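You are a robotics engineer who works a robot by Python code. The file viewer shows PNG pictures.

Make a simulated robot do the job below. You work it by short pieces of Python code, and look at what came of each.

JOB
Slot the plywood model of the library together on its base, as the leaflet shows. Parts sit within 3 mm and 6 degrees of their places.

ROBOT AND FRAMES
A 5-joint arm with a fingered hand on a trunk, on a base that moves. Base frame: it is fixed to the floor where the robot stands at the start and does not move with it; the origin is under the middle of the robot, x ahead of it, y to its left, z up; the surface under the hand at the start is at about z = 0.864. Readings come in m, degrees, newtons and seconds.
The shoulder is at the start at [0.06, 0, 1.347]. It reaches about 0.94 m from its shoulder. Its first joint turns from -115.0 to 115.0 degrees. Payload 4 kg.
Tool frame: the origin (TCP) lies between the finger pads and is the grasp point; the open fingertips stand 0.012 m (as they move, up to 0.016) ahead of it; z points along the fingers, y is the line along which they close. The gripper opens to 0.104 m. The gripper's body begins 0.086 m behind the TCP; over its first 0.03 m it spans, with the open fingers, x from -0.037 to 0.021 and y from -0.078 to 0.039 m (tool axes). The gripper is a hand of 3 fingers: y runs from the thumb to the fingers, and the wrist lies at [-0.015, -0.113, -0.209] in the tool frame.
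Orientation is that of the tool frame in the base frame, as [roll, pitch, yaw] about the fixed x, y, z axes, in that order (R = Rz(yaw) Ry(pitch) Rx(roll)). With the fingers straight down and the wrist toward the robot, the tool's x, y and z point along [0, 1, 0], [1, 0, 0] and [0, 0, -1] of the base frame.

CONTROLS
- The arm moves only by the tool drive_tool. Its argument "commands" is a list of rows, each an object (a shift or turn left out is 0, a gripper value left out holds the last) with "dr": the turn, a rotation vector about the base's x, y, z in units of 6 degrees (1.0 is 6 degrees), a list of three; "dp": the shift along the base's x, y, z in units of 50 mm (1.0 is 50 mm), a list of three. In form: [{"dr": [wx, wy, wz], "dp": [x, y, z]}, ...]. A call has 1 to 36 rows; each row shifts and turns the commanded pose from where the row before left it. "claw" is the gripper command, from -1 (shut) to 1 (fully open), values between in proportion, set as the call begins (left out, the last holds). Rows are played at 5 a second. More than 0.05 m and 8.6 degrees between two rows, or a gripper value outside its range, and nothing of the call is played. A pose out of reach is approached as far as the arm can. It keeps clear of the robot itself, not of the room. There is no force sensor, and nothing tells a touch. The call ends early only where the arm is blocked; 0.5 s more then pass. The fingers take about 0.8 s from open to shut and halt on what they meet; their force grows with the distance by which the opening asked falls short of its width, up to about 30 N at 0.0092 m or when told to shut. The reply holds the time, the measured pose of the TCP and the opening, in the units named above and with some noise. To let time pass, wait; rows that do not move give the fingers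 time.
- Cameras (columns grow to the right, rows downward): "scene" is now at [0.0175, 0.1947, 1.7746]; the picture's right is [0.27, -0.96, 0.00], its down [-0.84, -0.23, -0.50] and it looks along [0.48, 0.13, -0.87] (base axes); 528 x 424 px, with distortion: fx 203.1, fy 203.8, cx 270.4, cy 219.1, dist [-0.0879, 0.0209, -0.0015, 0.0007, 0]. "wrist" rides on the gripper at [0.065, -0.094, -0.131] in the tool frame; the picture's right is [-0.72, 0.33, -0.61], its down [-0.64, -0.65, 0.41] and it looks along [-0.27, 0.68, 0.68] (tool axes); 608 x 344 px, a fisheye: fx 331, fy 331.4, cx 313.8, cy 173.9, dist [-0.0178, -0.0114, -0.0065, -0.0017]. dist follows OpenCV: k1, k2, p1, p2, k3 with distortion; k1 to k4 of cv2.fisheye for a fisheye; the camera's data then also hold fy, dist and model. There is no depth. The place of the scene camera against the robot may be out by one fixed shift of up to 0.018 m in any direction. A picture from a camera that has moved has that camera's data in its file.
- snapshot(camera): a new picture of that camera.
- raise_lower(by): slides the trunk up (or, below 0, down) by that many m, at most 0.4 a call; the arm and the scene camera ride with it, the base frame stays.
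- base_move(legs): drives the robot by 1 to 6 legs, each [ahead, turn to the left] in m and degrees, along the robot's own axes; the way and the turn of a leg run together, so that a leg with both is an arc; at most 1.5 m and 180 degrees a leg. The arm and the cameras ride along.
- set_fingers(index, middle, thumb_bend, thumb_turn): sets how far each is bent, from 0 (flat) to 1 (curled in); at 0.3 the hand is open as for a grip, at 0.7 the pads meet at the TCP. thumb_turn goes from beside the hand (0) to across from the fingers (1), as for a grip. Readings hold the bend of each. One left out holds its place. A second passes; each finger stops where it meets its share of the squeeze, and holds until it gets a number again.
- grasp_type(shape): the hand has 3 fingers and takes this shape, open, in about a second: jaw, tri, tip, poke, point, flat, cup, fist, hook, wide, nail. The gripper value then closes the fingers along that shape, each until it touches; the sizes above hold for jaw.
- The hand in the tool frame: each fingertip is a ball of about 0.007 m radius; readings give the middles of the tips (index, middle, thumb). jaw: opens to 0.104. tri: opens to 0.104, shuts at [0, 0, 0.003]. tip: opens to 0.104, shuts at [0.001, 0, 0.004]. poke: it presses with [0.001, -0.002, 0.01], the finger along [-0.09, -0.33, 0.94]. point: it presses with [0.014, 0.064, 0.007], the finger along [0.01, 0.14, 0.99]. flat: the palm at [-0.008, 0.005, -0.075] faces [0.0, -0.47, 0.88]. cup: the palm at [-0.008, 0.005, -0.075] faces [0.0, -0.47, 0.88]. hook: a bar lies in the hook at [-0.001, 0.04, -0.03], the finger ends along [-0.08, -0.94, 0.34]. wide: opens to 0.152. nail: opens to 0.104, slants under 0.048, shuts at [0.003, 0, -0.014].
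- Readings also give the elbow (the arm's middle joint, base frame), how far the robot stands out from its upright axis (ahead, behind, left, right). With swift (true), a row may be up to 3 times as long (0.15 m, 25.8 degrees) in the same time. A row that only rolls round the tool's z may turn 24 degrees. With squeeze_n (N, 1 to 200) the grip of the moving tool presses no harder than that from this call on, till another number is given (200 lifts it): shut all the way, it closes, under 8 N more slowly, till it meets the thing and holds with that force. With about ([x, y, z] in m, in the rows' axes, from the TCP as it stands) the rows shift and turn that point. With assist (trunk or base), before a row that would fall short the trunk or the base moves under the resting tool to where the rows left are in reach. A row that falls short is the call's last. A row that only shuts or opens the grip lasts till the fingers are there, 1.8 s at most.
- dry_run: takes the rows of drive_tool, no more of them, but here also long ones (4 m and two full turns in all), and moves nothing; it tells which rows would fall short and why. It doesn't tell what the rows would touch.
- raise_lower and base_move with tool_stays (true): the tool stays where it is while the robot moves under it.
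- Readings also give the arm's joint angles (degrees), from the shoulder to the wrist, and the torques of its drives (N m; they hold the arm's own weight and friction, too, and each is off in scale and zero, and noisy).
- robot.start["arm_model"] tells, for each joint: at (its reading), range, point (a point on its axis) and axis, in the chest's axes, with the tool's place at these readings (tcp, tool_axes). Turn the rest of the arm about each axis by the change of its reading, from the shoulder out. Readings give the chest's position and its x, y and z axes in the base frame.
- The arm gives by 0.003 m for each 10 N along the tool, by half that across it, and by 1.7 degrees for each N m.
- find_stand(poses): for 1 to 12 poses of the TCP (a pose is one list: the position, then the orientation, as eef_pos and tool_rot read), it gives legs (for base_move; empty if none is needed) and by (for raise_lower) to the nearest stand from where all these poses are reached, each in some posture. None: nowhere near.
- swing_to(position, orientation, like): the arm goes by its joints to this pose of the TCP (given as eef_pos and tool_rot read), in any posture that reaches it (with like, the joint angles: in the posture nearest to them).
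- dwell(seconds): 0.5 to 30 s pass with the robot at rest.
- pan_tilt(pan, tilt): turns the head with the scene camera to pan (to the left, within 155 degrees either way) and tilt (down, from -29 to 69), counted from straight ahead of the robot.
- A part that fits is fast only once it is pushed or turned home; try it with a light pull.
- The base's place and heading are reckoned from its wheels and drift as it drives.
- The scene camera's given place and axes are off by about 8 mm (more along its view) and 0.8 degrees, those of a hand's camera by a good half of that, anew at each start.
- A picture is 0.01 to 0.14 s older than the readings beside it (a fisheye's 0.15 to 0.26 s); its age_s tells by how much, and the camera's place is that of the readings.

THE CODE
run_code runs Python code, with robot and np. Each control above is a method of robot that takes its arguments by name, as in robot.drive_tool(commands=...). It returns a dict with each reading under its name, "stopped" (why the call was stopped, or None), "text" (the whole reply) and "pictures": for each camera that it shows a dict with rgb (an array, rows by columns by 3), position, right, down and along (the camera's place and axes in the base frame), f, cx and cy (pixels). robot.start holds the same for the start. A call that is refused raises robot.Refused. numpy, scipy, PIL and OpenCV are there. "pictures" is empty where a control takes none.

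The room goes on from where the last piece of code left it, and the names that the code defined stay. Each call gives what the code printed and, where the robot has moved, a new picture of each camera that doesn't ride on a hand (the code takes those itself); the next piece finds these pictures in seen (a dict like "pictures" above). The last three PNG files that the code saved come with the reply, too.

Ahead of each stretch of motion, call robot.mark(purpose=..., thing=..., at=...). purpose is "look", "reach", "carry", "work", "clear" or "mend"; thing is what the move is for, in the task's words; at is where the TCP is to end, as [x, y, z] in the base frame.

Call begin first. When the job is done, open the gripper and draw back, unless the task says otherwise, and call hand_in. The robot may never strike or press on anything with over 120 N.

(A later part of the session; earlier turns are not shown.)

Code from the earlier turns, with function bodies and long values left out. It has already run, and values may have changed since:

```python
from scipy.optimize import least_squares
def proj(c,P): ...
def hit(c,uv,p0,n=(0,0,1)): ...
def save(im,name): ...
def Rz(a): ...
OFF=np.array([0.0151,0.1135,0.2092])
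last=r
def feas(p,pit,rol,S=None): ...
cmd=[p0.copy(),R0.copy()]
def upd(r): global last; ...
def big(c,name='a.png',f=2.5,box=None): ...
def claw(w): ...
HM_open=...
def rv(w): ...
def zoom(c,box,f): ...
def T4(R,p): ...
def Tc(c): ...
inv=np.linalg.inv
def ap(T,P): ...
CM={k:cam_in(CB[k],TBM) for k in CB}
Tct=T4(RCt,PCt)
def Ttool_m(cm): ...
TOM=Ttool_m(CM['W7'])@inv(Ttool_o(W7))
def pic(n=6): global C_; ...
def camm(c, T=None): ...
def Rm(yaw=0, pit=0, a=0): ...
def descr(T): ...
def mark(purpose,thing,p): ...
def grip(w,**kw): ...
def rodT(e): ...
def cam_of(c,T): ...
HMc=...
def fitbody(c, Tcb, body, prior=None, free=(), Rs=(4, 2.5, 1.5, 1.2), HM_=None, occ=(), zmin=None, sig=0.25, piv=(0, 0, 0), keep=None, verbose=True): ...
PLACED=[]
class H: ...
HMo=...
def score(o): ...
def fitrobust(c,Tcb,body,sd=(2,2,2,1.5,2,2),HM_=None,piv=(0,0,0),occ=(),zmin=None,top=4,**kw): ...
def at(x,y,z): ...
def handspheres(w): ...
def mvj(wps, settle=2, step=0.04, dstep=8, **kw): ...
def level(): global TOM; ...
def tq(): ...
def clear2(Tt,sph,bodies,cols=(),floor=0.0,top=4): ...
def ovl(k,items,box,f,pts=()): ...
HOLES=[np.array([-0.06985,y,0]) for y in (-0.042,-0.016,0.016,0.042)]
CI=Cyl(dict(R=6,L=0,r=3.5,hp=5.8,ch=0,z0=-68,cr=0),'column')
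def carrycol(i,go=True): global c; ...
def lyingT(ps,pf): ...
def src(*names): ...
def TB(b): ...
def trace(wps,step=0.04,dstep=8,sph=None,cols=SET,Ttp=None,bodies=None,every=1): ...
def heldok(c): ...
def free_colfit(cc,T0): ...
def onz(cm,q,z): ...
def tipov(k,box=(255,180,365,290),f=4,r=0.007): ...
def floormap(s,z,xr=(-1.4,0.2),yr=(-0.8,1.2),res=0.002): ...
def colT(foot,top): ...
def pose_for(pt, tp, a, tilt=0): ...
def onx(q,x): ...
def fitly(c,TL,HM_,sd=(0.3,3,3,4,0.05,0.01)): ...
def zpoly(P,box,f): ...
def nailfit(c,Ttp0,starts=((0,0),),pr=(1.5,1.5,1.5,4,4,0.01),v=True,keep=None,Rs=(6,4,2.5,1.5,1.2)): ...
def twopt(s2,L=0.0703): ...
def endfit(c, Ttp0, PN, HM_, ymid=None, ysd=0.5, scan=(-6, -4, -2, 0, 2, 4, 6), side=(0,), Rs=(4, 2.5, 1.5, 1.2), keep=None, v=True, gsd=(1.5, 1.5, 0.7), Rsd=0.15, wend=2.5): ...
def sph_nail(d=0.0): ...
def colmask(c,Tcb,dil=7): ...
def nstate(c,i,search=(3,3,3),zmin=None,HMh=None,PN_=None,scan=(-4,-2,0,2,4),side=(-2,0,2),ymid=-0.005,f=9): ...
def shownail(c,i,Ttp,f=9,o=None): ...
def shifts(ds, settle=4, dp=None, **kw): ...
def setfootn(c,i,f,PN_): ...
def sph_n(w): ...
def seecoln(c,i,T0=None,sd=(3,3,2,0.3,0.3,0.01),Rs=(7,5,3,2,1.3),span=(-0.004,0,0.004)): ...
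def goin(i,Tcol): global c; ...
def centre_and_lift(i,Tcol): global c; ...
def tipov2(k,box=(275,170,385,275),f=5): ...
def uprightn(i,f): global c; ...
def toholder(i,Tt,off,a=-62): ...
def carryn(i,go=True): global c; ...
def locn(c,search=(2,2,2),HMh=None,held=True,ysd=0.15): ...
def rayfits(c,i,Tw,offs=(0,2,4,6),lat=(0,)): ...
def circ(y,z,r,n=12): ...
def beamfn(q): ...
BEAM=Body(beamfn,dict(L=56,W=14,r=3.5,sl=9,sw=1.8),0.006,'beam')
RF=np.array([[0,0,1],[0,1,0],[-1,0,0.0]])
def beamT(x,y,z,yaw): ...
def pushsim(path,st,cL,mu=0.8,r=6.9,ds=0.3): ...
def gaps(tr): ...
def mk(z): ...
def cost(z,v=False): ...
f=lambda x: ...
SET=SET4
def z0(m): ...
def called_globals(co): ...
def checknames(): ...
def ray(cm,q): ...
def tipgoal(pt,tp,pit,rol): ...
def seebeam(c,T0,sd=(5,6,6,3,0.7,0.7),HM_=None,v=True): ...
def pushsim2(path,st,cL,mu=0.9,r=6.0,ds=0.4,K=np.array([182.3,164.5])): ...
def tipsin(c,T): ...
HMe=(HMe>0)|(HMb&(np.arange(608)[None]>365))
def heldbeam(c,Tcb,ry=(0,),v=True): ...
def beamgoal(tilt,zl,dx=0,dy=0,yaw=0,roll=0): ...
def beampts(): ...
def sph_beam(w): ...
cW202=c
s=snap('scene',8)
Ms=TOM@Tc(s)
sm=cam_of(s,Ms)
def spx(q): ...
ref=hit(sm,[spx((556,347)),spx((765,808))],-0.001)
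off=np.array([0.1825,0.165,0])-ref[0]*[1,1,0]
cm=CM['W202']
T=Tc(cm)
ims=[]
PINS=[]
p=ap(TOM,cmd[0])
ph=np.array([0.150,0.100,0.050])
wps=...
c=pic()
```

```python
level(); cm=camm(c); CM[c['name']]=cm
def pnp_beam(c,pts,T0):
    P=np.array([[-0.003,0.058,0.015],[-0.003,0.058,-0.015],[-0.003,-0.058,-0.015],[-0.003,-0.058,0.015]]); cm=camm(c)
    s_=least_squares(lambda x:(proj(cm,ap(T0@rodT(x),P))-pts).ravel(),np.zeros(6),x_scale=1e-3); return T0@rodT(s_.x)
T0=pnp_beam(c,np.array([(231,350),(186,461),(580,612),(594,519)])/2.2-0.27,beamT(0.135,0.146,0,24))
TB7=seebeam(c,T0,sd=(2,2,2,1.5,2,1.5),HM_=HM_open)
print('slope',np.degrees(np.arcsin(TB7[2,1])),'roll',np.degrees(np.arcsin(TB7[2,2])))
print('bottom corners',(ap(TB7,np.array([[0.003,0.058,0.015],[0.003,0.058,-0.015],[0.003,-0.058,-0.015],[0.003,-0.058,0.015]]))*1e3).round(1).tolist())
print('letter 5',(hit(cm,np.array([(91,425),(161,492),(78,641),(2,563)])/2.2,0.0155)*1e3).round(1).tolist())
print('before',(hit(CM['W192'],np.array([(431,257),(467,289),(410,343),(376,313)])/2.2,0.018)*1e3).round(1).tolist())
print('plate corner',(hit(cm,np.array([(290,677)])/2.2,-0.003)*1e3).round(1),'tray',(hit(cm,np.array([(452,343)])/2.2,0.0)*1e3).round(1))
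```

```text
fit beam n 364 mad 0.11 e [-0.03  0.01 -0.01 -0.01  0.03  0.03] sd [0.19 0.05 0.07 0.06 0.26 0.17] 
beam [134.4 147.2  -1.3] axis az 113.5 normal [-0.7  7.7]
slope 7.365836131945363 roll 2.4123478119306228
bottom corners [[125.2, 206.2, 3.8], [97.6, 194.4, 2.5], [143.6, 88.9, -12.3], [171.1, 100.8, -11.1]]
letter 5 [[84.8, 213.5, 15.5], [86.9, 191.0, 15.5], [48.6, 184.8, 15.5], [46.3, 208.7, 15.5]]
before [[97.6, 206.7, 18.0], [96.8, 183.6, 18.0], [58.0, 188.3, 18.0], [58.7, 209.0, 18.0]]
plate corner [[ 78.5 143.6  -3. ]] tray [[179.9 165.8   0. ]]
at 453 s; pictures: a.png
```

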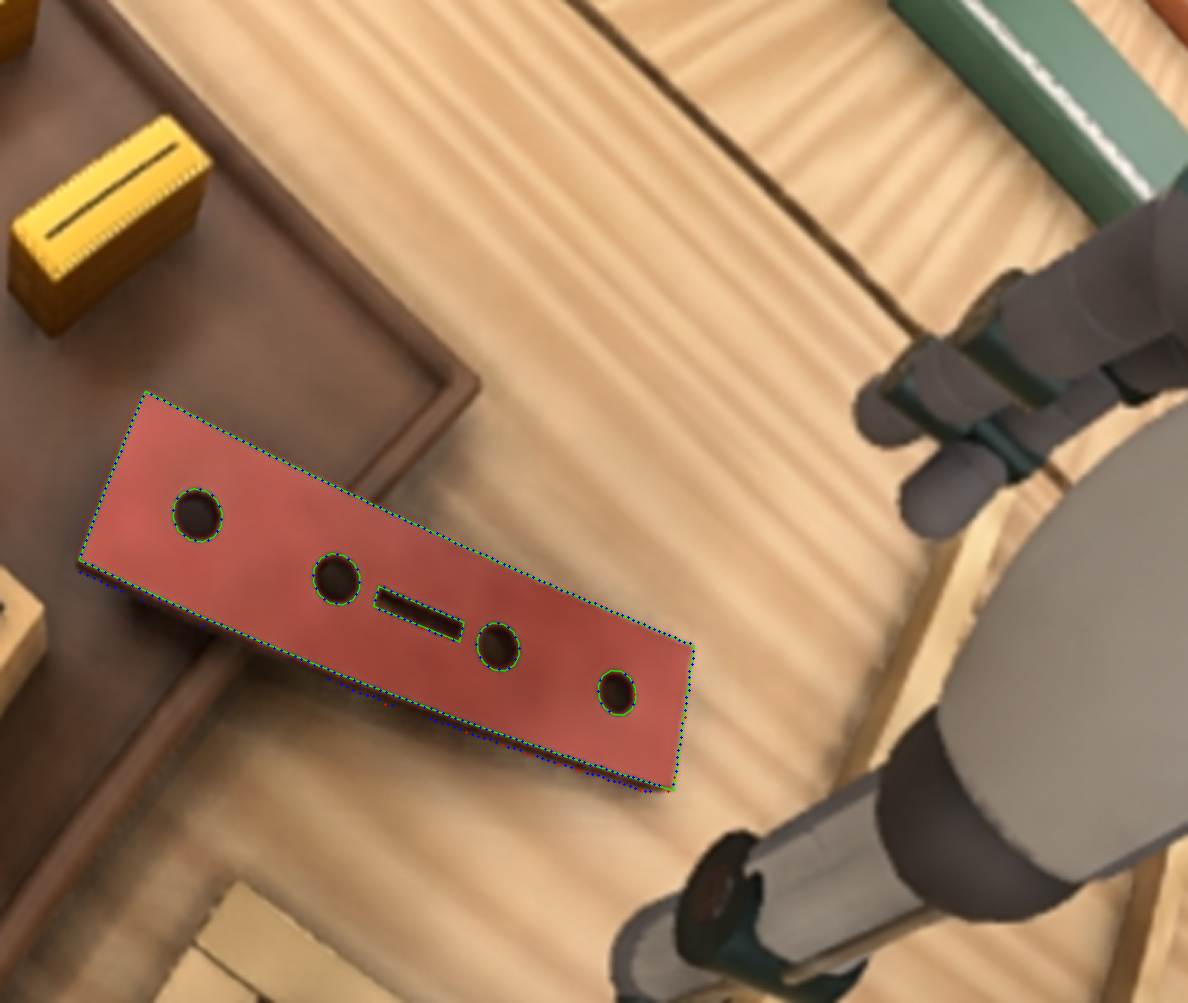

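```python
def beam_Ttp(s_th,depth,slope):
    # beam in the tool frame: thumb station s_th from the right end, tip centres 'depth' above the mid-plane, left end up by slope
    Tt=T4(Rm(0,0,0),[0,0,0]); R=rv(np.radians([slope,0,0]))@RF; pb=np.array([0,0,-0.004-depth])-R@np.array([0,-0.058+s_th,0]); return inv(Tt)@T4(R,pb)
def hookcheck(Ttp,w=0.028,tilts=range(15,36)):
    for tilt in tilts:
        Tg=beamgoal(tilt,0.0612+0.006*np.tan(np.radians(tilt))); Tt=Tg@inv(Ttp); cl=clear2(Tt,handspheres(w),PLACED,SET,top=8)
        if [x for x in cl if x[1]=='roof'][0][0]>0.7: return tilt,descr(Tt),cl[:3],clear2(Tt,handspheres(w+0.007),PLACED,SET,top=2)
for s_th,depth,slope in ((0.016,0.001,-6),(0.016,0.001,0),(0.018,0.003,7.4),(0.024,0.002,7.4),(0.031,0.001,7.4),(0.016,0.001,-15)):
    print(s_th,depth,slope,hookcheck(beam_Ttp(s_th,depth,slope)))
```

```text
0.016 0.001 -6 (20, 'p [-69.85 -34.7   99.78] yaw 0.00 pit -0.00 a -14.00', [(1.5, 'roof', 'index'), (6.5, 'front wall', 'index'), (10.3, 'dome B', 'index')], [(1.5, 'roof', 'index'), (3.5, 'front wall', 'index')])
0.016 0.001 0 (20, 'p [-69.85 -34.2   99.63] yaw 0.00 pit -0.00 a -20.00', [(0.8, 'roof', 'index'), (6.1, 'front wall', 'index'), (6.3, 'dome B', 'index')], [(0.8, 'roof', 'index'), (3.1, 'front wall', 'index')])
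0.018 0.003 7.4 (20, 'p [-69.85 -30.81 100.46] yaw 0.00 pit -0.00 a -27.40', [(0.7, 'dome B', 'index'), (1.2, 'roof', 'index'), (6.7, 'front wall', 'index')], [(-0.2, 'dome B', 'index'), (1.2, 'roof', 'index')])
0.024 0.002 7.4 (23, 'p [-69.85 -23.75 101.38] yaw 0.00 pit -0.00 a -30.40', [(-6.6, 'dome B', 'index'), (1.9, 'roof', 'index'), (9.7, 'front wall', 'index')], [(-7.7, 'dome B', 'index'), (1.9, 'roof', 'index')])
0.031 0.001 7.4 (26, 'p [-69.85 -15.95 101.24] yaw 0.00 pit -0.00 a -33.40', [(-4.9, 'dome B', 'index'), (1.6, 'roof', 'index'), (12.0, 'front wall', 'index')], [(-6.3, 'dome B', 'index'), (1.6, 'roof', 'index')])
0.016 0.001 -15 (19, 'p [-69.85 -36.1   98.44] yaw 0.00 pit -0.00 a -4.00', [(1.0, 'roof', 'index'), (6.3, 'front wall', 'index'), (16.5, 'dome B', 'index')], [(1.0, 'roof', 'index'), (3.2, 'front wall', 'index')])
at 453 s; pictures: none, as the robot has not moved
```

```python
level(); TJ=np.array([0.0,-0.0003,0.0036]); gb=ap(TB7,[0,-0.006,0]); wg=pose_for(gb,TJ,-1.0); print(descr(wg[3]))
mark('mend','beam',wg[0]); c=mvj([(wg[0]+[0.002,-0.008,0.026],wg[1],wg[2],0.028),(wg[0]+[0,0,0.010],wg[1],wg[2],0.02),(wg[0],wg[1],wg[2],0.010)],settle=3,claw=claw(0.050))
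TB8=seebeam(c,TB7,sd=(2,3,3,1.5,1,1),HM_=HMo|HMc)
def tips3(c,T): return (ap(inv(T)@Ttool_m(CM[c['name']]),np.array(c['r']['fingertips']))*1e3).round(1).tolist()
print(tips3(c,TB8))
```

```text
p [137.07 141.83   1.52] yaw 8.64 pit -0.00 a -1.00
W205 t 455.0   open 0.0502 J [-96.4, 38.9, 95.2, 8.8, -1.5]
  fit beam n 192 mad 0.10 e [-0.01  0.02 -0.01 -0.01  0.02  0.04] sd [0.21 0.11 0.15 0.12 0.24 0.21] 
beam [134.4 146.9  -0.7] axis az 113.5 normal [-0.9   7.89]
[[2.8, -7.4, 32.0], [-0.9, -23.5, 27.5], [0.3, 4.1, -32.8]]
at 455 s; pictures: scene, a.png
```

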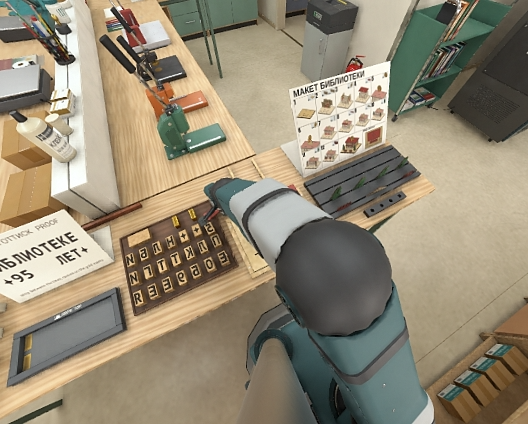

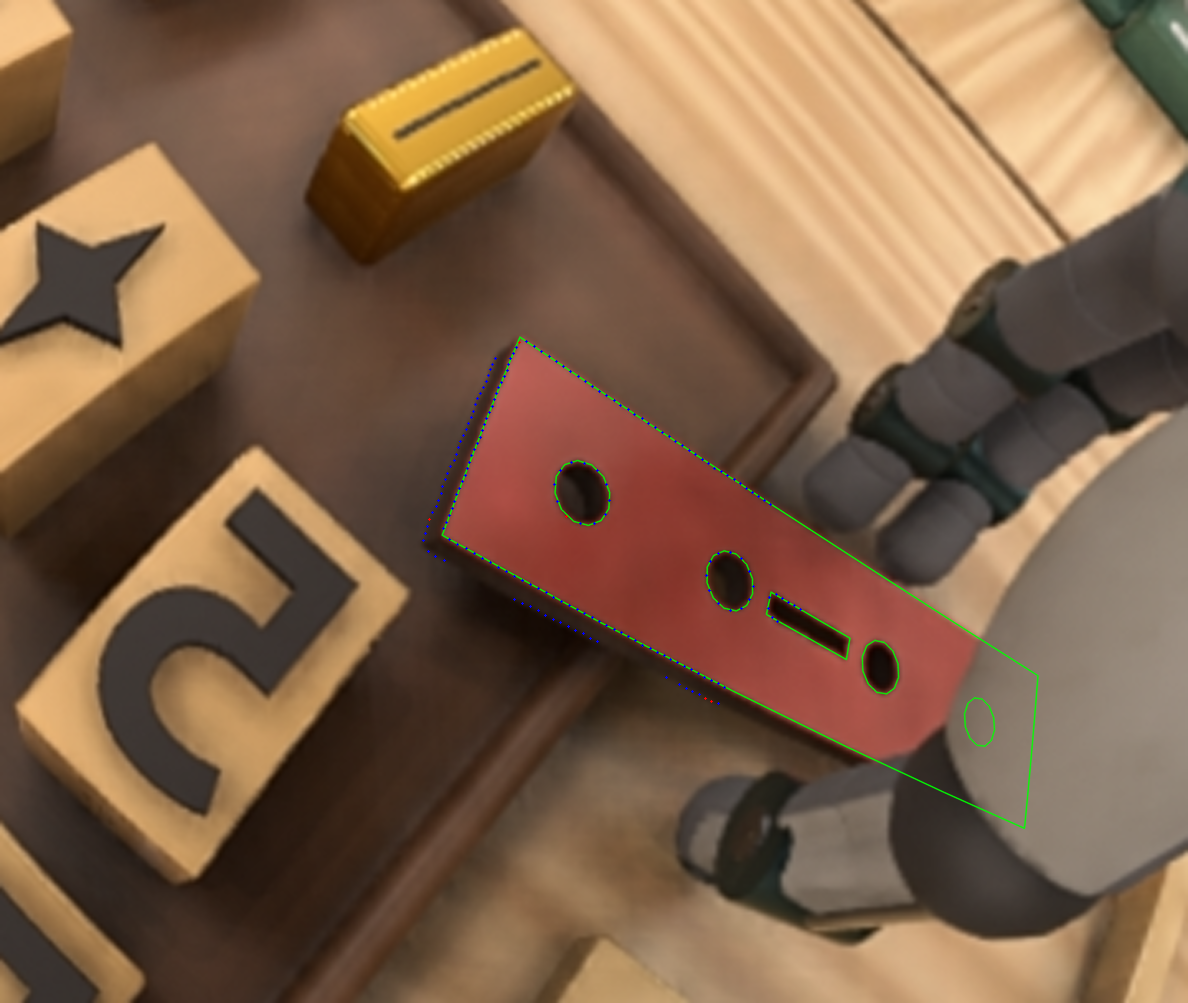

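```python
c=grip(None,n=3,squeeze_n=8)
HMj=np.zeros((344,608),np.uint8)
def fitany(c,T0,yaws=(0,-4,-8,-12,-16),HM_=None,piv=(0,-0.006,0)):
    cm=camm(c); CM[c['name']]=cm; best=None
    for yw in yaws:
        pv=at(*ap(T0,piv)); T1=pv@T4(Rz(yw),[0,0,0])@inv(pv)@T0
        try: Tb,o,cov=fitrobust(c,inv(T1)@Tc(cm),BEAM,sd=(2,3,3,2,2,2),HM_=HM_,piv=piv,verbose=False)
        except Exception: continue
        if best is None or score(o)>best[0]: best=(score(o),Tb,o)
    sc,Tb,o=best; T=Tc(cm)@inv(Tb); print('beam %.0f n %d'%(sc,len(o['r'])),(T[:3,3]*1e3).round(1),'az %.1f slope %.1f roll %.1f'%(np.degrees(np.arctan2(T[1,1],T[0,1])),np.degrees(np.arcsin(T[2,1])),np.degrees(np.arcsin(T[2,2]))),tips3(c,T))
    save(ovl(c['name'],[(BEAM,Tb,(0,255,0))],(60,40,420,344),3.3,[o]),'a.png'); return T,Tb
TB9,Tb=fitany(c,TB8,HM_=HMo|HMc)
```

```text
W206 t 456.8  open 0.0271 [[0.0058, 0.0182, 0.0042], [-0.0109, 0.0197, 0.0044], [-0.0003, -0.022, 0.0028]] [0.62, 0.6, 0.58, 1.0] tq [-0.38, -18.13, -6.29, -0.8, 0.07]
beam 140 n 183 [131.9 145.9  -0.3] az 105.1 slope 8.2 roll 0.2 [[2.6, -1.2, 21.3], [0.1, -17.7, 20.9], [0.8, -2.3, -19.3]]
at 457 s; pictures: scene, a.png
```

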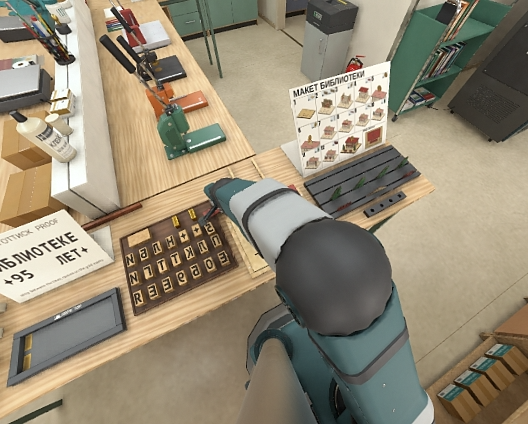

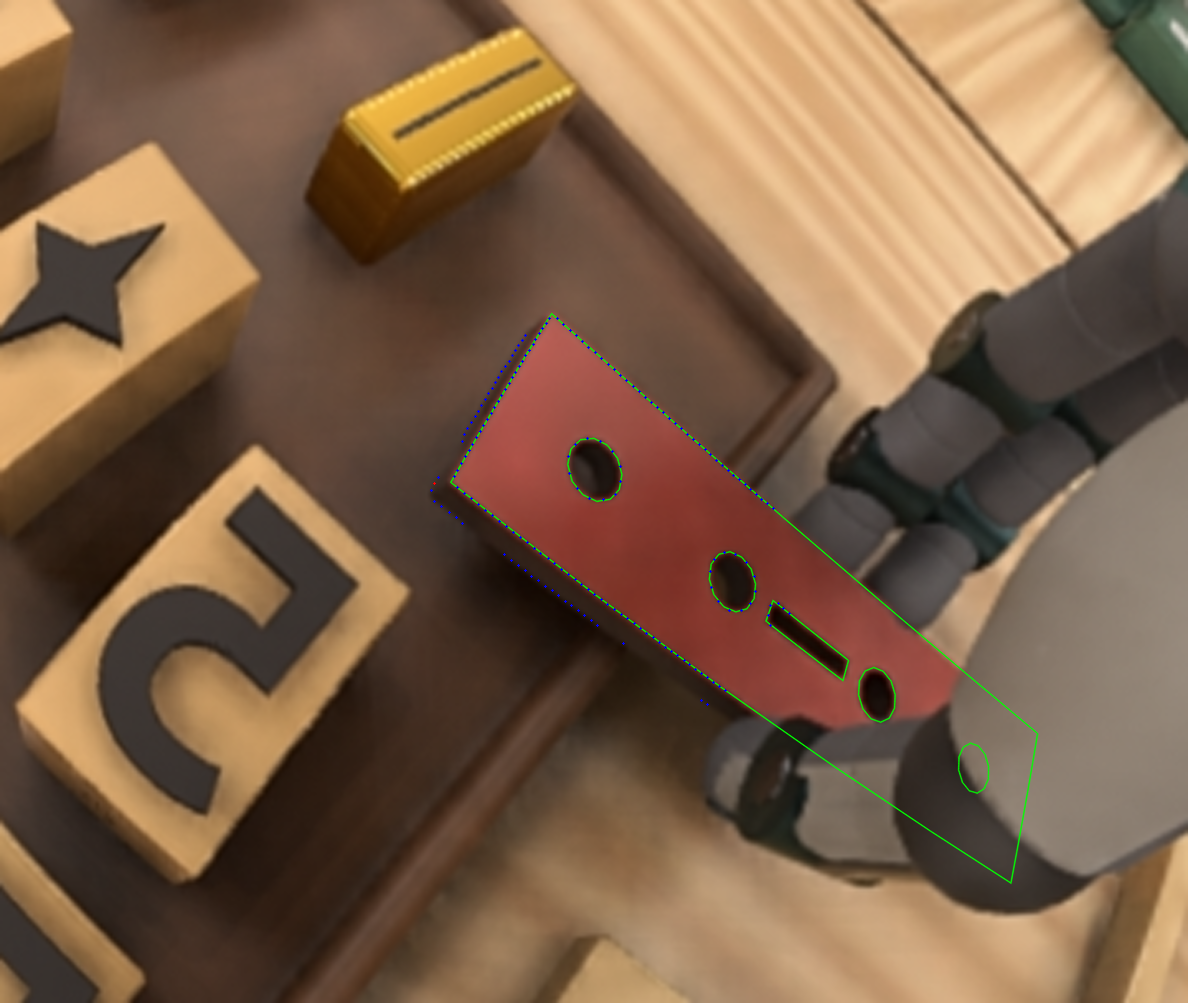

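```python
H.body=BEAM; H.Tcb=Tb; H.Ttp=Tct@inv(Tb); level(); p=ap(TOM,cmd[0])
kb=ap(H.Ttp,[0.003,-0.020,0]); wg=pose_for(np.array([0.165,0.048,0.012]),kb,0); Tg_=wg[3]@H.Ttp; print(descr(wg[3]),(Tg_[:3,3]*1e3).round(1),clear2(wg[3],handspheres(0.028),PLACED,SET,top=3))
wps=[(p+[0,0,0.004],0,-1.5,0.005),(p+[0.003,-0.004,0.016],0,-1,0.008),(wg[0]+[-0.008,0.022,0.006],wg[1],wg[2],0.020),(wg[0],wg[1],wg[2],0.013)]
mark('mend','beam',wg[0]-[0,0,0.011]); c=mvj(wps,settle=3); print(last['fingertips'],last['opening'])
TB10,Tb=fitany(c,Ttool_m(camm(c))@H.Ttp,yaws=(0,-3),HM_=HMo|HMc); big(c,'b.png',2.2)
```

```text
p [165.78  63.06  19.68] yaw 0.12 pit -0.00 a 0.00 [162.7  67.1  18.1] [(8.7, 'floor', 'index'), (50.2, 'roof', 'palm'), (53.4, 'dome B', 'wrist')]
W207 t 459.1   open 0.0271 J [-89.2, 40.2, 89.3, 13.3, -0.3]
[[0.0058, 0.0182, 0.0042], [-0.0109, 0.0197, 0.0044], [-0.0003, -0.022, 0.0028]] 0.0271
beam 189 n 207 [162.1  67.1  17.3] az 97.5 slope 9.1 roll 0.4 [[3.0, -1.2, 21.8], [0.5, -17.8, 21.2], [1.2, -2.1, -18.9]]
at 459 s; pictures: scene, a.png, b.png
```

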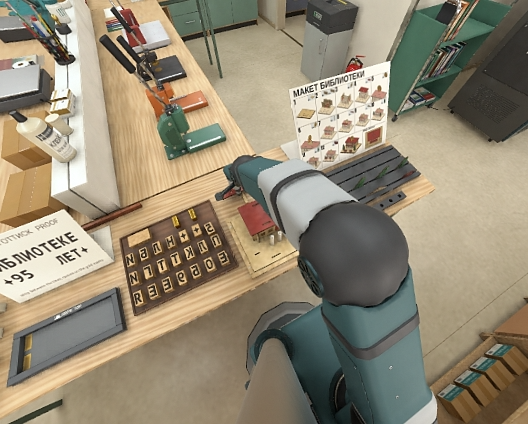

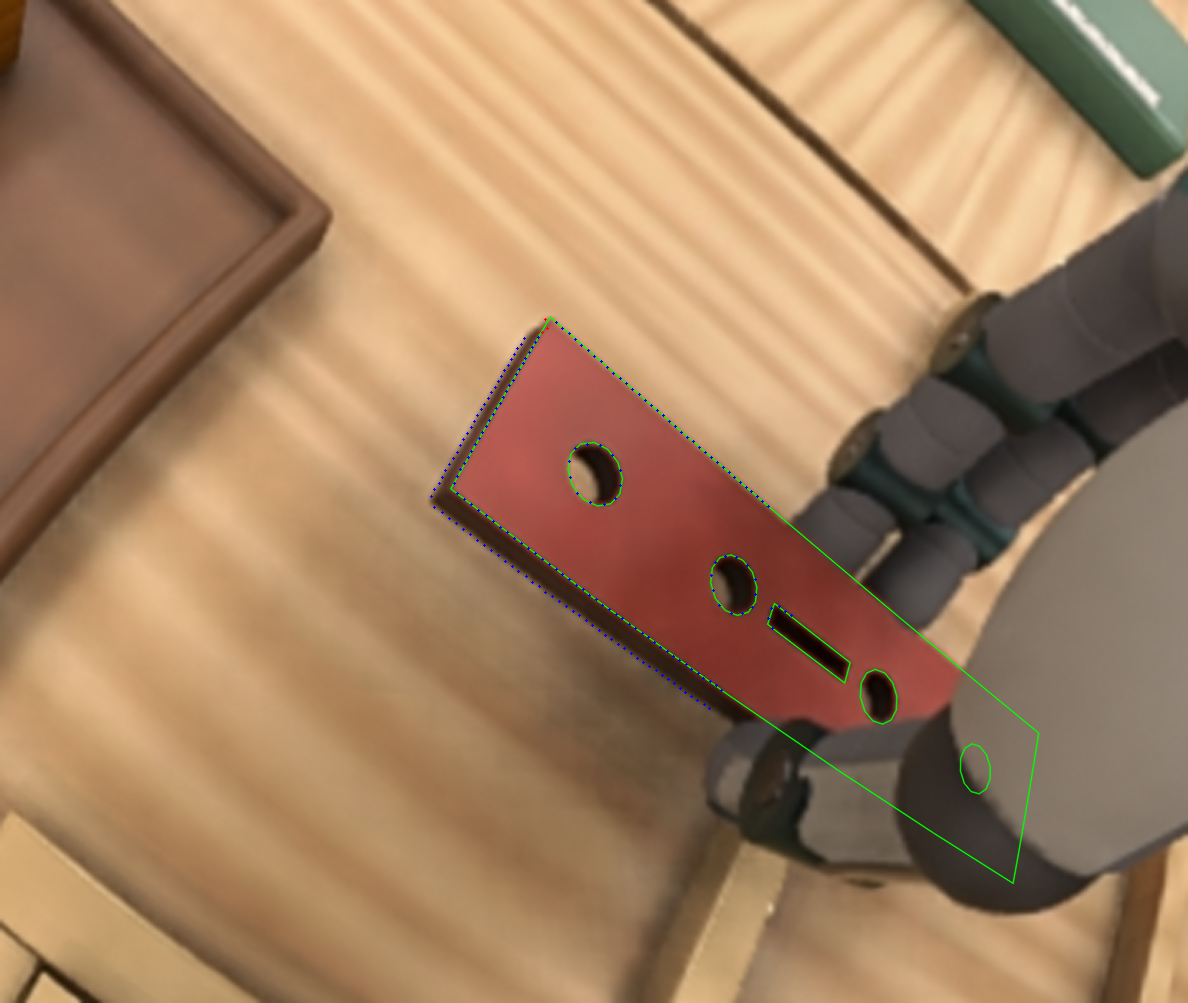

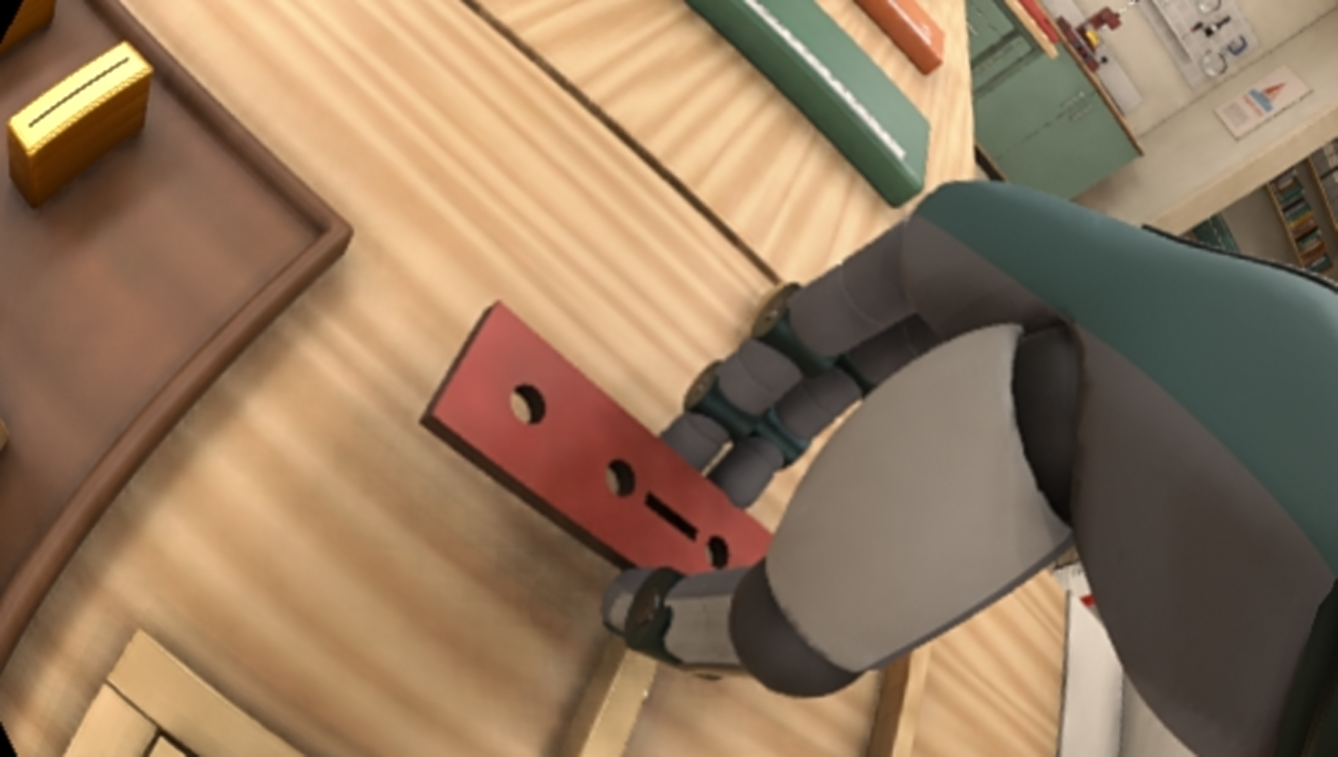

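```python
cm=CM[c['name']]; zq=lambda P:np.array(P)/3.3+[60,40]-0.35
save(zoom(c,(230,280,320,344),12),'a.png')
bl=hit(cm,zq([(695,868),(634,1000)]),-0.0123); print((bl*1e3).round(1))
for z in (-0.0063,-0.0043,-0.0023,-0.0003): print(z,(hit(cm,zq([(740,852),(672,1000),(789,872),(740,1000)]),z)[:,1]*1e3).round(1))
```

```text
[[135.6  53.2 -12.3]
 [110.7  53.2 -12.3]]
-0.0063 [50.  50.3 40.2 39.5]
-0.0043 [51.  51.3 41.4 40.6]
-0.0023 [52.  52.3 42.5 41.8]
-0.0003 [53.  53.3 43.7 43. ]
at 459 s; pictures: a.png
```

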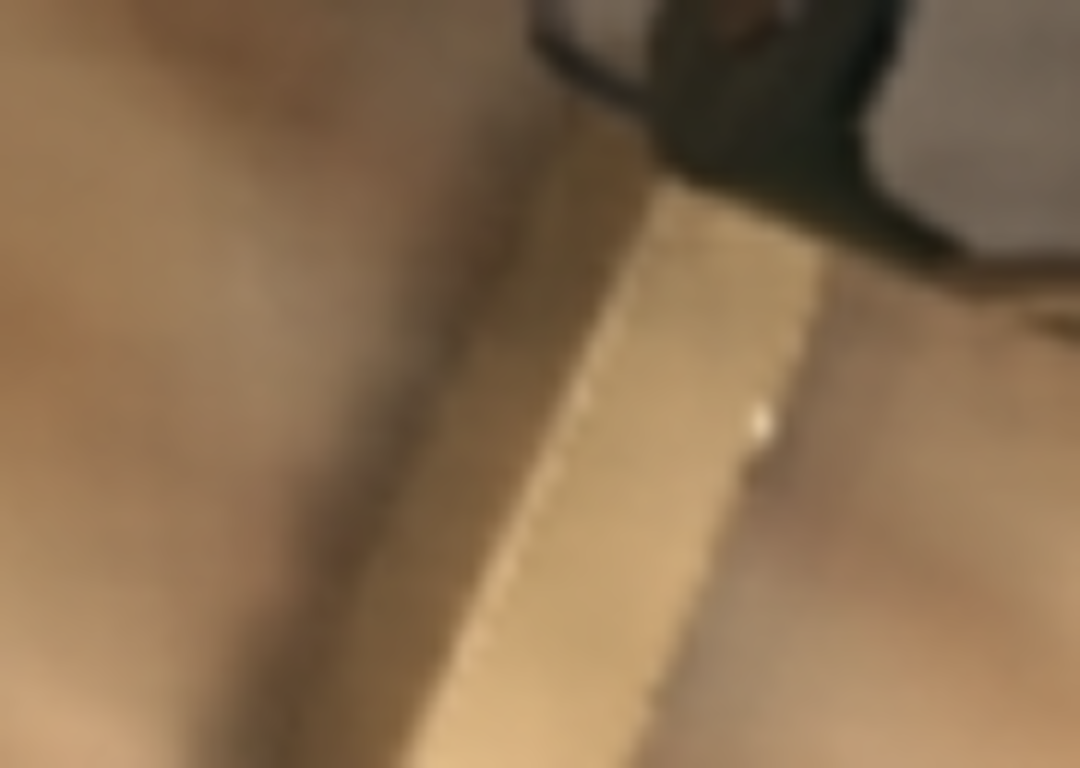

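```python
level(); t0=tq(); c=shifts([(0,-2,-3.2),(0,-3,-5.8)],settle=1); print((tq()-t0).round(2))
c=grip(0.046,n=3); H.body=None
T0=T4(Rz(7.5)@rv(np.radians([-10,0,0]))@RF,[0.162,0.064,0.0011]); TB11,Tb=fitany(c,T0,yaws=(0,-3,3),HM_=HMo|HMc,piv=(0,0,0))
```

```text
W208 t 460.0  tq [-0.11, -19.24, -6.35, -0.88, 0.02]
[ 0.22 -0.03 -0.07  0.   -0.02]
W209 t 461.5  open 0.0439 [[0.0063, 0.03, 0.0041], [-0.0114, 0.0303, 0.0036], [-0.0003, -0.0315, 0.0034]] [0.52, 0.53, 0.55, 1.0] tq [-0.4, -18.62, -6.51, -0.78, 0.03]
beam 151 n 224 [161.4  65.2  -0.1] az 98.2 slope -9.2 roll -2.1 [[-8.1, -4.7, 34.1], [-5.7, -22.1, 32.0], [-7.2, -2.5, -27.7]]
at 462 s; pictures: scene, a.png
```

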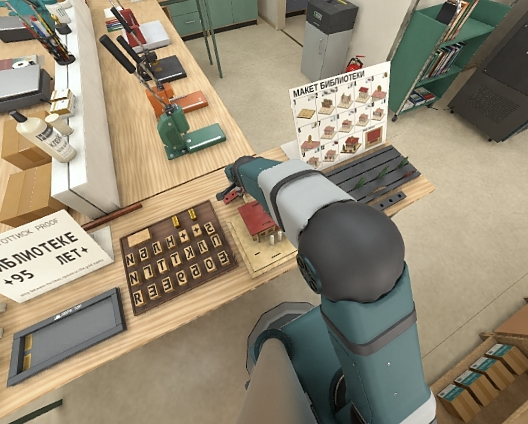

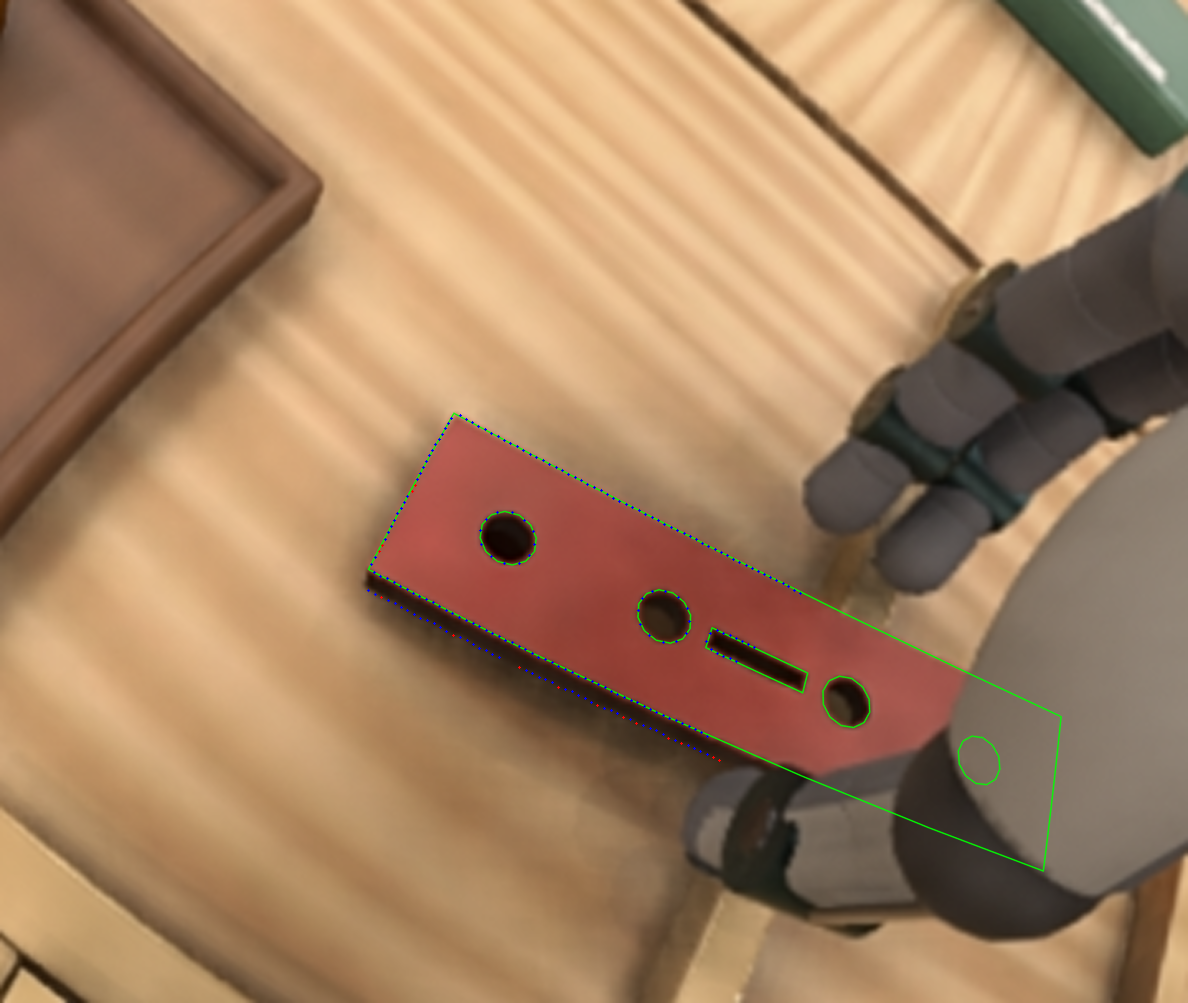

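```python
import inspect
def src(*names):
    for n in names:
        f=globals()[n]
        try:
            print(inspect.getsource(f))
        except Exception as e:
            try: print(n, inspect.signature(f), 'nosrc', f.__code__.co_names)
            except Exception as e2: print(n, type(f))
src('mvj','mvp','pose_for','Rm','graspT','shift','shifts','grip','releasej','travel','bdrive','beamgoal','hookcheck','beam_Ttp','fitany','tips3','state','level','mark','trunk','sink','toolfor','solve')
```

```text
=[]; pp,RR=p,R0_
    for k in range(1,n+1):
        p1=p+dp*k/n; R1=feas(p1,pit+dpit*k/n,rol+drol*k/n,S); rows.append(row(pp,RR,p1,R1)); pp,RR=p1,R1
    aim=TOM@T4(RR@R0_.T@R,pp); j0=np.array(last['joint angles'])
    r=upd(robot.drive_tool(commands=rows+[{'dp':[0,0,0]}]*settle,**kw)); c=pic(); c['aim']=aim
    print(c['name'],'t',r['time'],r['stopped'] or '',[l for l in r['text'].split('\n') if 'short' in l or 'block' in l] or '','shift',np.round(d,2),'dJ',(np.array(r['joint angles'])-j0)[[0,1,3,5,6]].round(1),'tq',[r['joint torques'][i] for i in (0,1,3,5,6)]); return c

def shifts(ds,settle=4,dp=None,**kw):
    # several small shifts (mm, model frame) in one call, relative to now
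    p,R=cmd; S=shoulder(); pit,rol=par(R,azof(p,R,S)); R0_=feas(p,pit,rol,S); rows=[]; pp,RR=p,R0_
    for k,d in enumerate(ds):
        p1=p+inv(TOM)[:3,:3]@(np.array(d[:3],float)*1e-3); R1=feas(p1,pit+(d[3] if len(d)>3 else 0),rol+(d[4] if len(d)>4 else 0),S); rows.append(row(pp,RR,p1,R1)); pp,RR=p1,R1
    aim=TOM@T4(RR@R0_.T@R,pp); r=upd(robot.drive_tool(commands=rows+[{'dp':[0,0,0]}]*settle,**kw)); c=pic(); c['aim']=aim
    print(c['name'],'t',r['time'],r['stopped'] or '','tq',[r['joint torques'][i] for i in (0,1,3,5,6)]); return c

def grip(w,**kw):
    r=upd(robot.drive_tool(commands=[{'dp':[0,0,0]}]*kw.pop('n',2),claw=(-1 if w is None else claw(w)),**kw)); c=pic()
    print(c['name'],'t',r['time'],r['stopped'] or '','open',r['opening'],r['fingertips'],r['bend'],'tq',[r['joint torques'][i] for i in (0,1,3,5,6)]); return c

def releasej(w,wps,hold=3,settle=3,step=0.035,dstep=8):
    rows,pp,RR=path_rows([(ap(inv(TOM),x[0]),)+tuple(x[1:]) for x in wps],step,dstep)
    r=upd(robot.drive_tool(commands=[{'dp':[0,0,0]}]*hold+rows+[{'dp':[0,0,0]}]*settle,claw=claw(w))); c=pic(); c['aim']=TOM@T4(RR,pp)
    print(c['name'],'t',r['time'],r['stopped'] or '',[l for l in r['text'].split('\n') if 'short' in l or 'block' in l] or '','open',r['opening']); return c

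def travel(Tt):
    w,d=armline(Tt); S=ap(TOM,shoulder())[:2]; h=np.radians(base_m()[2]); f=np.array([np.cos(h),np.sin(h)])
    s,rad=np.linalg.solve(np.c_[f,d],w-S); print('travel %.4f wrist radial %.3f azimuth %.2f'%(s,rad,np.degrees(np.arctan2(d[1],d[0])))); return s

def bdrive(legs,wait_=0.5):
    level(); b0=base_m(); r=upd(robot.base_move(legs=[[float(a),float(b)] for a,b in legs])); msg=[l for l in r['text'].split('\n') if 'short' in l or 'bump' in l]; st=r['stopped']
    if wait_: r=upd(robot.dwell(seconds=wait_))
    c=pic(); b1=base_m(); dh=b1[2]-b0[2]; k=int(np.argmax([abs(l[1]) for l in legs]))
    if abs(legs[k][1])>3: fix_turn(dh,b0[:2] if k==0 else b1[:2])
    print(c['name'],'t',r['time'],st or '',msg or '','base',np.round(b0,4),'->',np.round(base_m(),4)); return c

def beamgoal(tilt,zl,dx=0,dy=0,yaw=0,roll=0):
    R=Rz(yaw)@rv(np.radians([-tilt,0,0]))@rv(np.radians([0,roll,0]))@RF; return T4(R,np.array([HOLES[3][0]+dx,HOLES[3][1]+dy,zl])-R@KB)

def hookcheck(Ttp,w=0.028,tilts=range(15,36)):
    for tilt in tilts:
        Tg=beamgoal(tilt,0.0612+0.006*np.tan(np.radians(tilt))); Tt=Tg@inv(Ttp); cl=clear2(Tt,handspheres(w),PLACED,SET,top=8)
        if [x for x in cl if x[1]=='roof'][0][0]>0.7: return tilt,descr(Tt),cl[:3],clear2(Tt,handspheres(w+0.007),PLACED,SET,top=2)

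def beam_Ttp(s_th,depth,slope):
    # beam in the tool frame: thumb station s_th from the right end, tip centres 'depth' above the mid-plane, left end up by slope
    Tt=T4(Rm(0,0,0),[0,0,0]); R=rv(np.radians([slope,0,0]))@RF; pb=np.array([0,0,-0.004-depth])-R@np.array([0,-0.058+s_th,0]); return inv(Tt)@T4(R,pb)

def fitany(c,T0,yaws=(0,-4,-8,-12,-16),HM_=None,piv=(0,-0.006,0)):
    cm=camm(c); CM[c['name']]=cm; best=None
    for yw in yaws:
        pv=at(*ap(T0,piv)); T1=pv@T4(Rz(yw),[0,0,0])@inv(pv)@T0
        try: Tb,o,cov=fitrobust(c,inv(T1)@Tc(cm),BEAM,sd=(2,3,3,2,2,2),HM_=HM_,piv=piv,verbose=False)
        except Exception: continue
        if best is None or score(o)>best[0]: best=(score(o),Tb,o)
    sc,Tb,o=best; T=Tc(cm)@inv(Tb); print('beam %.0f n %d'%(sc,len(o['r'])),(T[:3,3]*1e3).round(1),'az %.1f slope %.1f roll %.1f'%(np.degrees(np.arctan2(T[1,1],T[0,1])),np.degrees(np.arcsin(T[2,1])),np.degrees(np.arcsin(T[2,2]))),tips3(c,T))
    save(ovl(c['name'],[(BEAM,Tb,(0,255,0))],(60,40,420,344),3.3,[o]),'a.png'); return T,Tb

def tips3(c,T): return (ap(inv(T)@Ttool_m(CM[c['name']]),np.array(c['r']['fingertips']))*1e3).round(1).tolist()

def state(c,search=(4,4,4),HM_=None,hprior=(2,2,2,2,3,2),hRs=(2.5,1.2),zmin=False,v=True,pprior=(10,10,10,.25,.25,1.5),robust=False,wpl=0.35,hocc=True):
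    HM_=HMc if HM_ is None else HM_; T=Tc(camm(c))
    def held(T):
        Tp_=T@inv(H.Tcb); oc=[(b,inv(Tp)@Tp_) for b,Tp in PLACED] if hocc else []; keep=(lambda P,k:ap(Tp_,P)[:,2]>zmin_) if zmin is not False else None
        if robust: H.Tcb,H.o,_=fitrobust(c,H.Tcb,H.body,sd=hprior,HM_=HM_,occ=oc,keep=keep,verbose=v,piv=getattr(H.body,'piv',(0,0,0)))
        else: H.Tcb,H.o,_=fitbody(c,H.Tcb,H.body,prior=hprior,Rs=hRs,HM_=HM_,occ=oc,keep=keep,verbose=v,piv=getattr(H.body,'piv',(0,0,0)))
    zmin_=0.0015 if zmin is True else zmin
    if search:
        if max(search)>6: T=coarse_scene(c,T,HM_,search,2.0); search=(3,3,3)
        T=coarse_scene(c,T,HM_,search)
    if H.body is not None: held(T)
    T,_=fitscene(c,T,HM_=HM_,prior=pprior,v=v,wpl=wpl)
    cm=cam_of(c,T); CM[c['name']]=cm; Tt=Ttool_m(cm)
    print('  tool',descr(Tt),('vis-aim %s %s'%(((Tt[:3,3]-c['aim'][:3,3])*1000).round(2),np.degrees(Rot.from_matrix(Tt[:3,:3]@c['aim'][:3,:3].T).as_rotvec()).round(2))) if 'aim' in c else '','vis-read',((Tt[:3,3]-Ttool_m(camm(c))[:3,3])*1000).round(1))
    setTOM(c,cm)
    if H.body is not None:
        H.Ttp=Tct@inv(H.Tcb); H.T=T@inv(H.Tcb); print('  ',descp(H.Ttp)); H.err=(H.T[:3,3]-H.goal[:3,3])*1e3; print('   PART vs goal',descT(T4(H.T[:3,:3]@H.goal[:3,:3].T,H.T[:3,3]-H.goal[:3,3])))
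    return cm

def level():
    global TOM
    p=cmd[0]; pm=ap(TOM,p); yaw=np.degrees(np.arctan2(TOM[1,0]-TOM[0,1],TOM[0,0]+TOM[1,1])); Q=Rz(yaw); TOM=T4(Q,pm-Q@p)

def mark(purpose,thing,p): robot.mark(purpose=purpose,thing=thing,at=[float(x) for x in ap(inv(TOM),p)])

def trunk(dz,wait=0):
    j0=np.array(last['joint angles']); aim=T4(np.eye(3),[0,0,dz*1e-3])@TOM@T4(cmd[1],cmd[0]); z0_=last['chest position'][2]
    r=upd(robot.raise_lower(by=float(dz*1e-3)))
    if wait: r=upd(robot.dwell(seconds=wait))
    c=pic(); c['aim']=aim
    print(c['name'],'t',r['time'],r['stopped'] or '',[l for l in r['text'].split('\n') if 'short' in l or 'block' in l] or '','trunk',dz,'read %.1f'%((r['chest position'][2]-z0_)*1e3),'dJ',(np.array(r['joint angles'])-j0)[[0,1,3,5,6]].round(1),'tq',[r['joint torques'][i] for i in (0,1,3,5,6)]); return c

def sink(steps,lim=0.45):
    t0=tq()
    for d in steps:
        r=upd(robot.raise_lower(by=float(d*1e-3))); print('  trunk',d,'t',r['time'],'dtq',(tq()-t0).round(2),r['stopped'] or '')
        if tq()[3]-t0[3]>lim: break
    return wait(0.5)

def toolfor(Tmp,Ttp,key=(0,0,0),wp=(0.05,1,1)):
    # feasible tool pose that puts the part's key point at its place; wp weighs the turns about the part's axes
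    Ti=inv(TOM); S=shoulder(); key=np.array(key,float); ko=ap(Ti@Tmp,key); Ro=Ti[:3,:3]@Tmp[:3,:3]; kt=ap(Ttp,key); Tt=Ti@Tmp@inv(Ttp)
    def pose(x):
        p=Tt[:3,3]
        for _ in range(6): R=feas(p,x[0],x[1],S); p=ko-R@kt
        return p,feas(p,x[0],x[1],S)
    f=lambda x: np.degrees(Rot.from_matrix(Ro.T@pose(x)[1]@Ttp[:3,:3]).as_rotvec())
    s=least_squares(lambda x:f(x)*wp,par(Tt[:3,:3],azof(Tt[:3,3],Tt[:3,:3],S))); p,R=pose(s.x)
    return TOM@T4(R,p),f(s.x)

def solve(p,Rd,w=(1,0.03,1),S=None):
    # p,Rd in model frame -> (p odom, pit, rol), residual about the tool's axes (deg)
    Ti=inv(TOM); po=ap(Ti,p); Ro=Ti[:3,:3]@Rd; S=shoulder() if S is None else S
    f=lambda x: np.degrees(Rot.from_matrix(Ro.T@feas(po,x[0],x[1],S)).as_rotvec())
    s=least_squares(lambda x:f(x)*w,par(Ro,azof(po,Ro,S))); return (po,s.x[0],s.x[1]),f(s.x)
at 462 s; pictures: none, as the robot has not moved
```

View /tmp/a.png

```text
The path /tmp/a.png does not exist. Please provide a valid path.
```

```python
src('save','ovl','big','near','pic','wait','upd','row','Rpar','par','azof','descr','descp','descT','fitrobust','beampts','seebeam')
print(last['text'])
print(TB11.round(4)); print(OFF)
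c=pic(); print(c['name'])
T,Tb=fitany(c,TB11,yaws=(0,),HM_=HMo|HMc)
```

```text
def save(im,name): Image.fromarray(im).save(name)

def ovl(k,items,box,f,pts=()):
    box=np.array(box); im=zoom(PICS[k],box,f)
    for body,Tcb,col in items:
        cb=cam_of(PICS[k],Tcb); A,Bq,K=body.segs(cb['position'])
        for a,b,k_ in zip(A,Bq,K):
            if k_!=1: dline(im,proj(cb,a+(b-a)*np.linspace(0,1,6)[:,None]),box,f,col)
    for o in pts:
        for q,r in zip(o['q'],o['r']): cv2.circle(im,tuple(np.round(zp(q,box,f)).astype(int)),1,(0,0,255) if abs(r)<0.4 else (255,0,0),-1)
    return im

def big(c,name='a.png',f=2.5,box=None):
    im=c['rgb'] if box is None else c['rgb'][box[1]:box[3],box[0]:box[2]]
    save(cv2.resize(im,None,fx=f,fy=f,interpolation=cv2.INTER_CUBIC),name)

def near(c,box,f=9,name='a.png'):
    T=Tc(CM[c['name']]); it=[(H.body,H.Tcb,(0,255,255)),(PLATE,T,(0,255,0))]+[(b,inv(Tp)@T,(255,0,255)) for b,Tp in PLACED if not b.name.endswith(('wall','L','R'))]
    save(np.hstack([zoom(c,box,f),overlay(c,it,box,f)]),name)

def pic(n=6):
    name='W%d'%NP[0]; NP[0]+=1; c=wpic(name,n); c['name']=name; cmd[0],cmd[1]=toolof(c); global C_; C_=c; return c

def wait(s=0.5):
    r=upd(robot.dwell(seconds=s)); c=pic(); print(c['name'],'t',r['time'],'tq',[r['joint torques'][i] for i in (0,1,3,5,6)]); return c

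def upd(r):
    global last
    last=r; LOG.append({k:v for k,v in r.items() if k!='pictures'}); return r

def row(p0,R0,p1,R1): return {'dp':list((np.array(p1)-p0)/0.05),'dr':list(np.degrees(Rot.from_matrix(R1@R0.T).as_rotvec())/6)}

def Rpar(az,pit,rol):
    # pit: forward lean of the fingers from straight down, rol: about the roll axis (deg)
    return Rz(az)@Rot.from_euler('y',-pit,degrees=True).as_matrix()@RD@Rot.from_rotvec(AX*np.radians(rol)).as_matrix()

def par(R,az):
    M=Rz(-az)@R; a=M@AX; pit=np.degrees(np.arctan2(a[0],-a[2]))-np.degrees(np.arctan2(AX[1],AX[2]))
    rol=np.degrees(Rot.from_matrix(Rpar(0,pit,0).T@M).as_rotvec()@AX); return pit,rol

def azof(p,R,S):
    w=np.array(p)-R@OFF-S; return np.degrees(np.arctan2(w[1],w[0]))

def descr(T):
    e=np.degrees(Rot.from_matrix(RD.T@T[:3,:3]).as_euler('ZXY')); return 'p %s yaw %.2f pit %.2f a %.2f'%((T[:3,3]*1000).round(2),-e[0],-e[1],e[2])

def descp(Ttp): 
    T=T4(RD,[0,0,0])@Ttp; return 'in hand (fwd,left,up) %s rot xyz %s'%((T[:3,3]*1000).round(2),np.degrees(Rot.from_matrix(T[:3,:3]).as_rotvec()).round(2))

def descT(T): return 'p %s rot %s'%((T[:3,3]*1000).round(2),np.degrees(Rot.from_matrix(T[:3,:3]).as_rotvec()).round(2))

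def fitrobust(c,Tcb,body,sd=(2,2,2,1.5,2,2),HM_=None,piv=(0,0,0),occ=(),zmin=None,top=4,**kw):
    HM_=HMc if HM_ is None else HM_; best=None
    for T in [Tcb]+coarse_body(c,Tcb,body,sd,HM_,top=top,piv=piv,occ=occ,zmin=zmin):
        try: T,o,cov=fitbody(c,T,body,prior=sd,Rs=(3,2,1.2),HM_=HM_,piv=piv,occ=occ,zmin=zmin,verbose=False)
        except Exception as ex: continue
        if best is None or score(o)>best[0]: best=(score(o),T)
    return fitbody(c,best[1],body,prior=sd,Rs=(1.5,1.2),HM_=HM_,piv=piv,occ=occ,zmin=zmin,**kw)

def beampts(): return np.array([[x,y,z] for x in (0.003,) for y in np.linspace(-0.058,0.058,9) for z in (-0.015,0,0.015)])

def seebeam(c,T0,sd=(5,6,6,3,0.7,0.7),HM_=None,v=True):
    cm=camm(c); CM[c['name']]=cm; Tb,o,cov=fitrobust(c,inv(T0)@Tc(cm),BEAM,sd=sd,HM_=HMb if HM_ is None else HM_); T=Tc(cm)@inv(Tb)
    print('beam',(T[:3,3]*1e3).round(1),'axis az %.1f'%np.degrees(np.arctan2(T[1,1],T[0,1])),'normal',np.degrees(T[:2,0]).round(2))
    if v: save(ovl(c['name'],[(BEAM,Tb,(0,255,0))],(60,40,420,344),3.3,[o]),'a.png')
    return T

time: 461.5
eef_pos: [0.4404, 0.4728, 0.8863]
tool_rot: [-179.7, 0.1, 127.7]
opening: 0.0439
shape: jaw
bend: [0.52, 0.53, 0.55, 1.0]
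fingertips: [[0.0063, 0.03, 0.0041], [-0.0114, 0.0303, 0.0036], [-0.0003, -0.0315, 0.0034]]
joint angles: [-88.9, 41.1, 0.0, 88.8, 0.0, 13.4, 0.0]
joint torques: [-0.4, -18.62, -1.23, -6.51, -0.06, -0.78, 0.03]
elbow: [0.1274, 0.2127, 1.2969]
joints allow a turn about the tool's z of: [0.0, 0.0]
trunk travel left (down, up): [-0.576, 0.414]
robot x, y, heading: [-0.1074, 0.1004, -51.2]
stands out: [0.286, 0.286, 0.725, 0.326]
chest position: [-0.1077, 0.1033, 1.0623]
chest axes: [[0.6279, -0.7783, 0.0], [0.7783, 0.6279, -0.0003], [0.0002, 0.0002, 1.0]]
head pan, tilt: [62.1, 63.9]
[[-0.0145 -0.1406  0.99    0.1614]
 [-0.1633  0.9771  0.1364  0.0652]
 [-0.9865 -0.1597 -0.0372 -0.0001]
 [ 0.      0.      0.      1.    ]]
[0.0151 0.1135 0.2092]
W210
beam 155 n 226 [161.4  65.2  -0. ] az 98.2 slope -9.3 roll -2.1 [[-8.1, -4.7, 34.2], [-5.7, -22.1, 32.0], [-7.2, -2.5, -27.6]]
at 462 s; pictures: a.png
```

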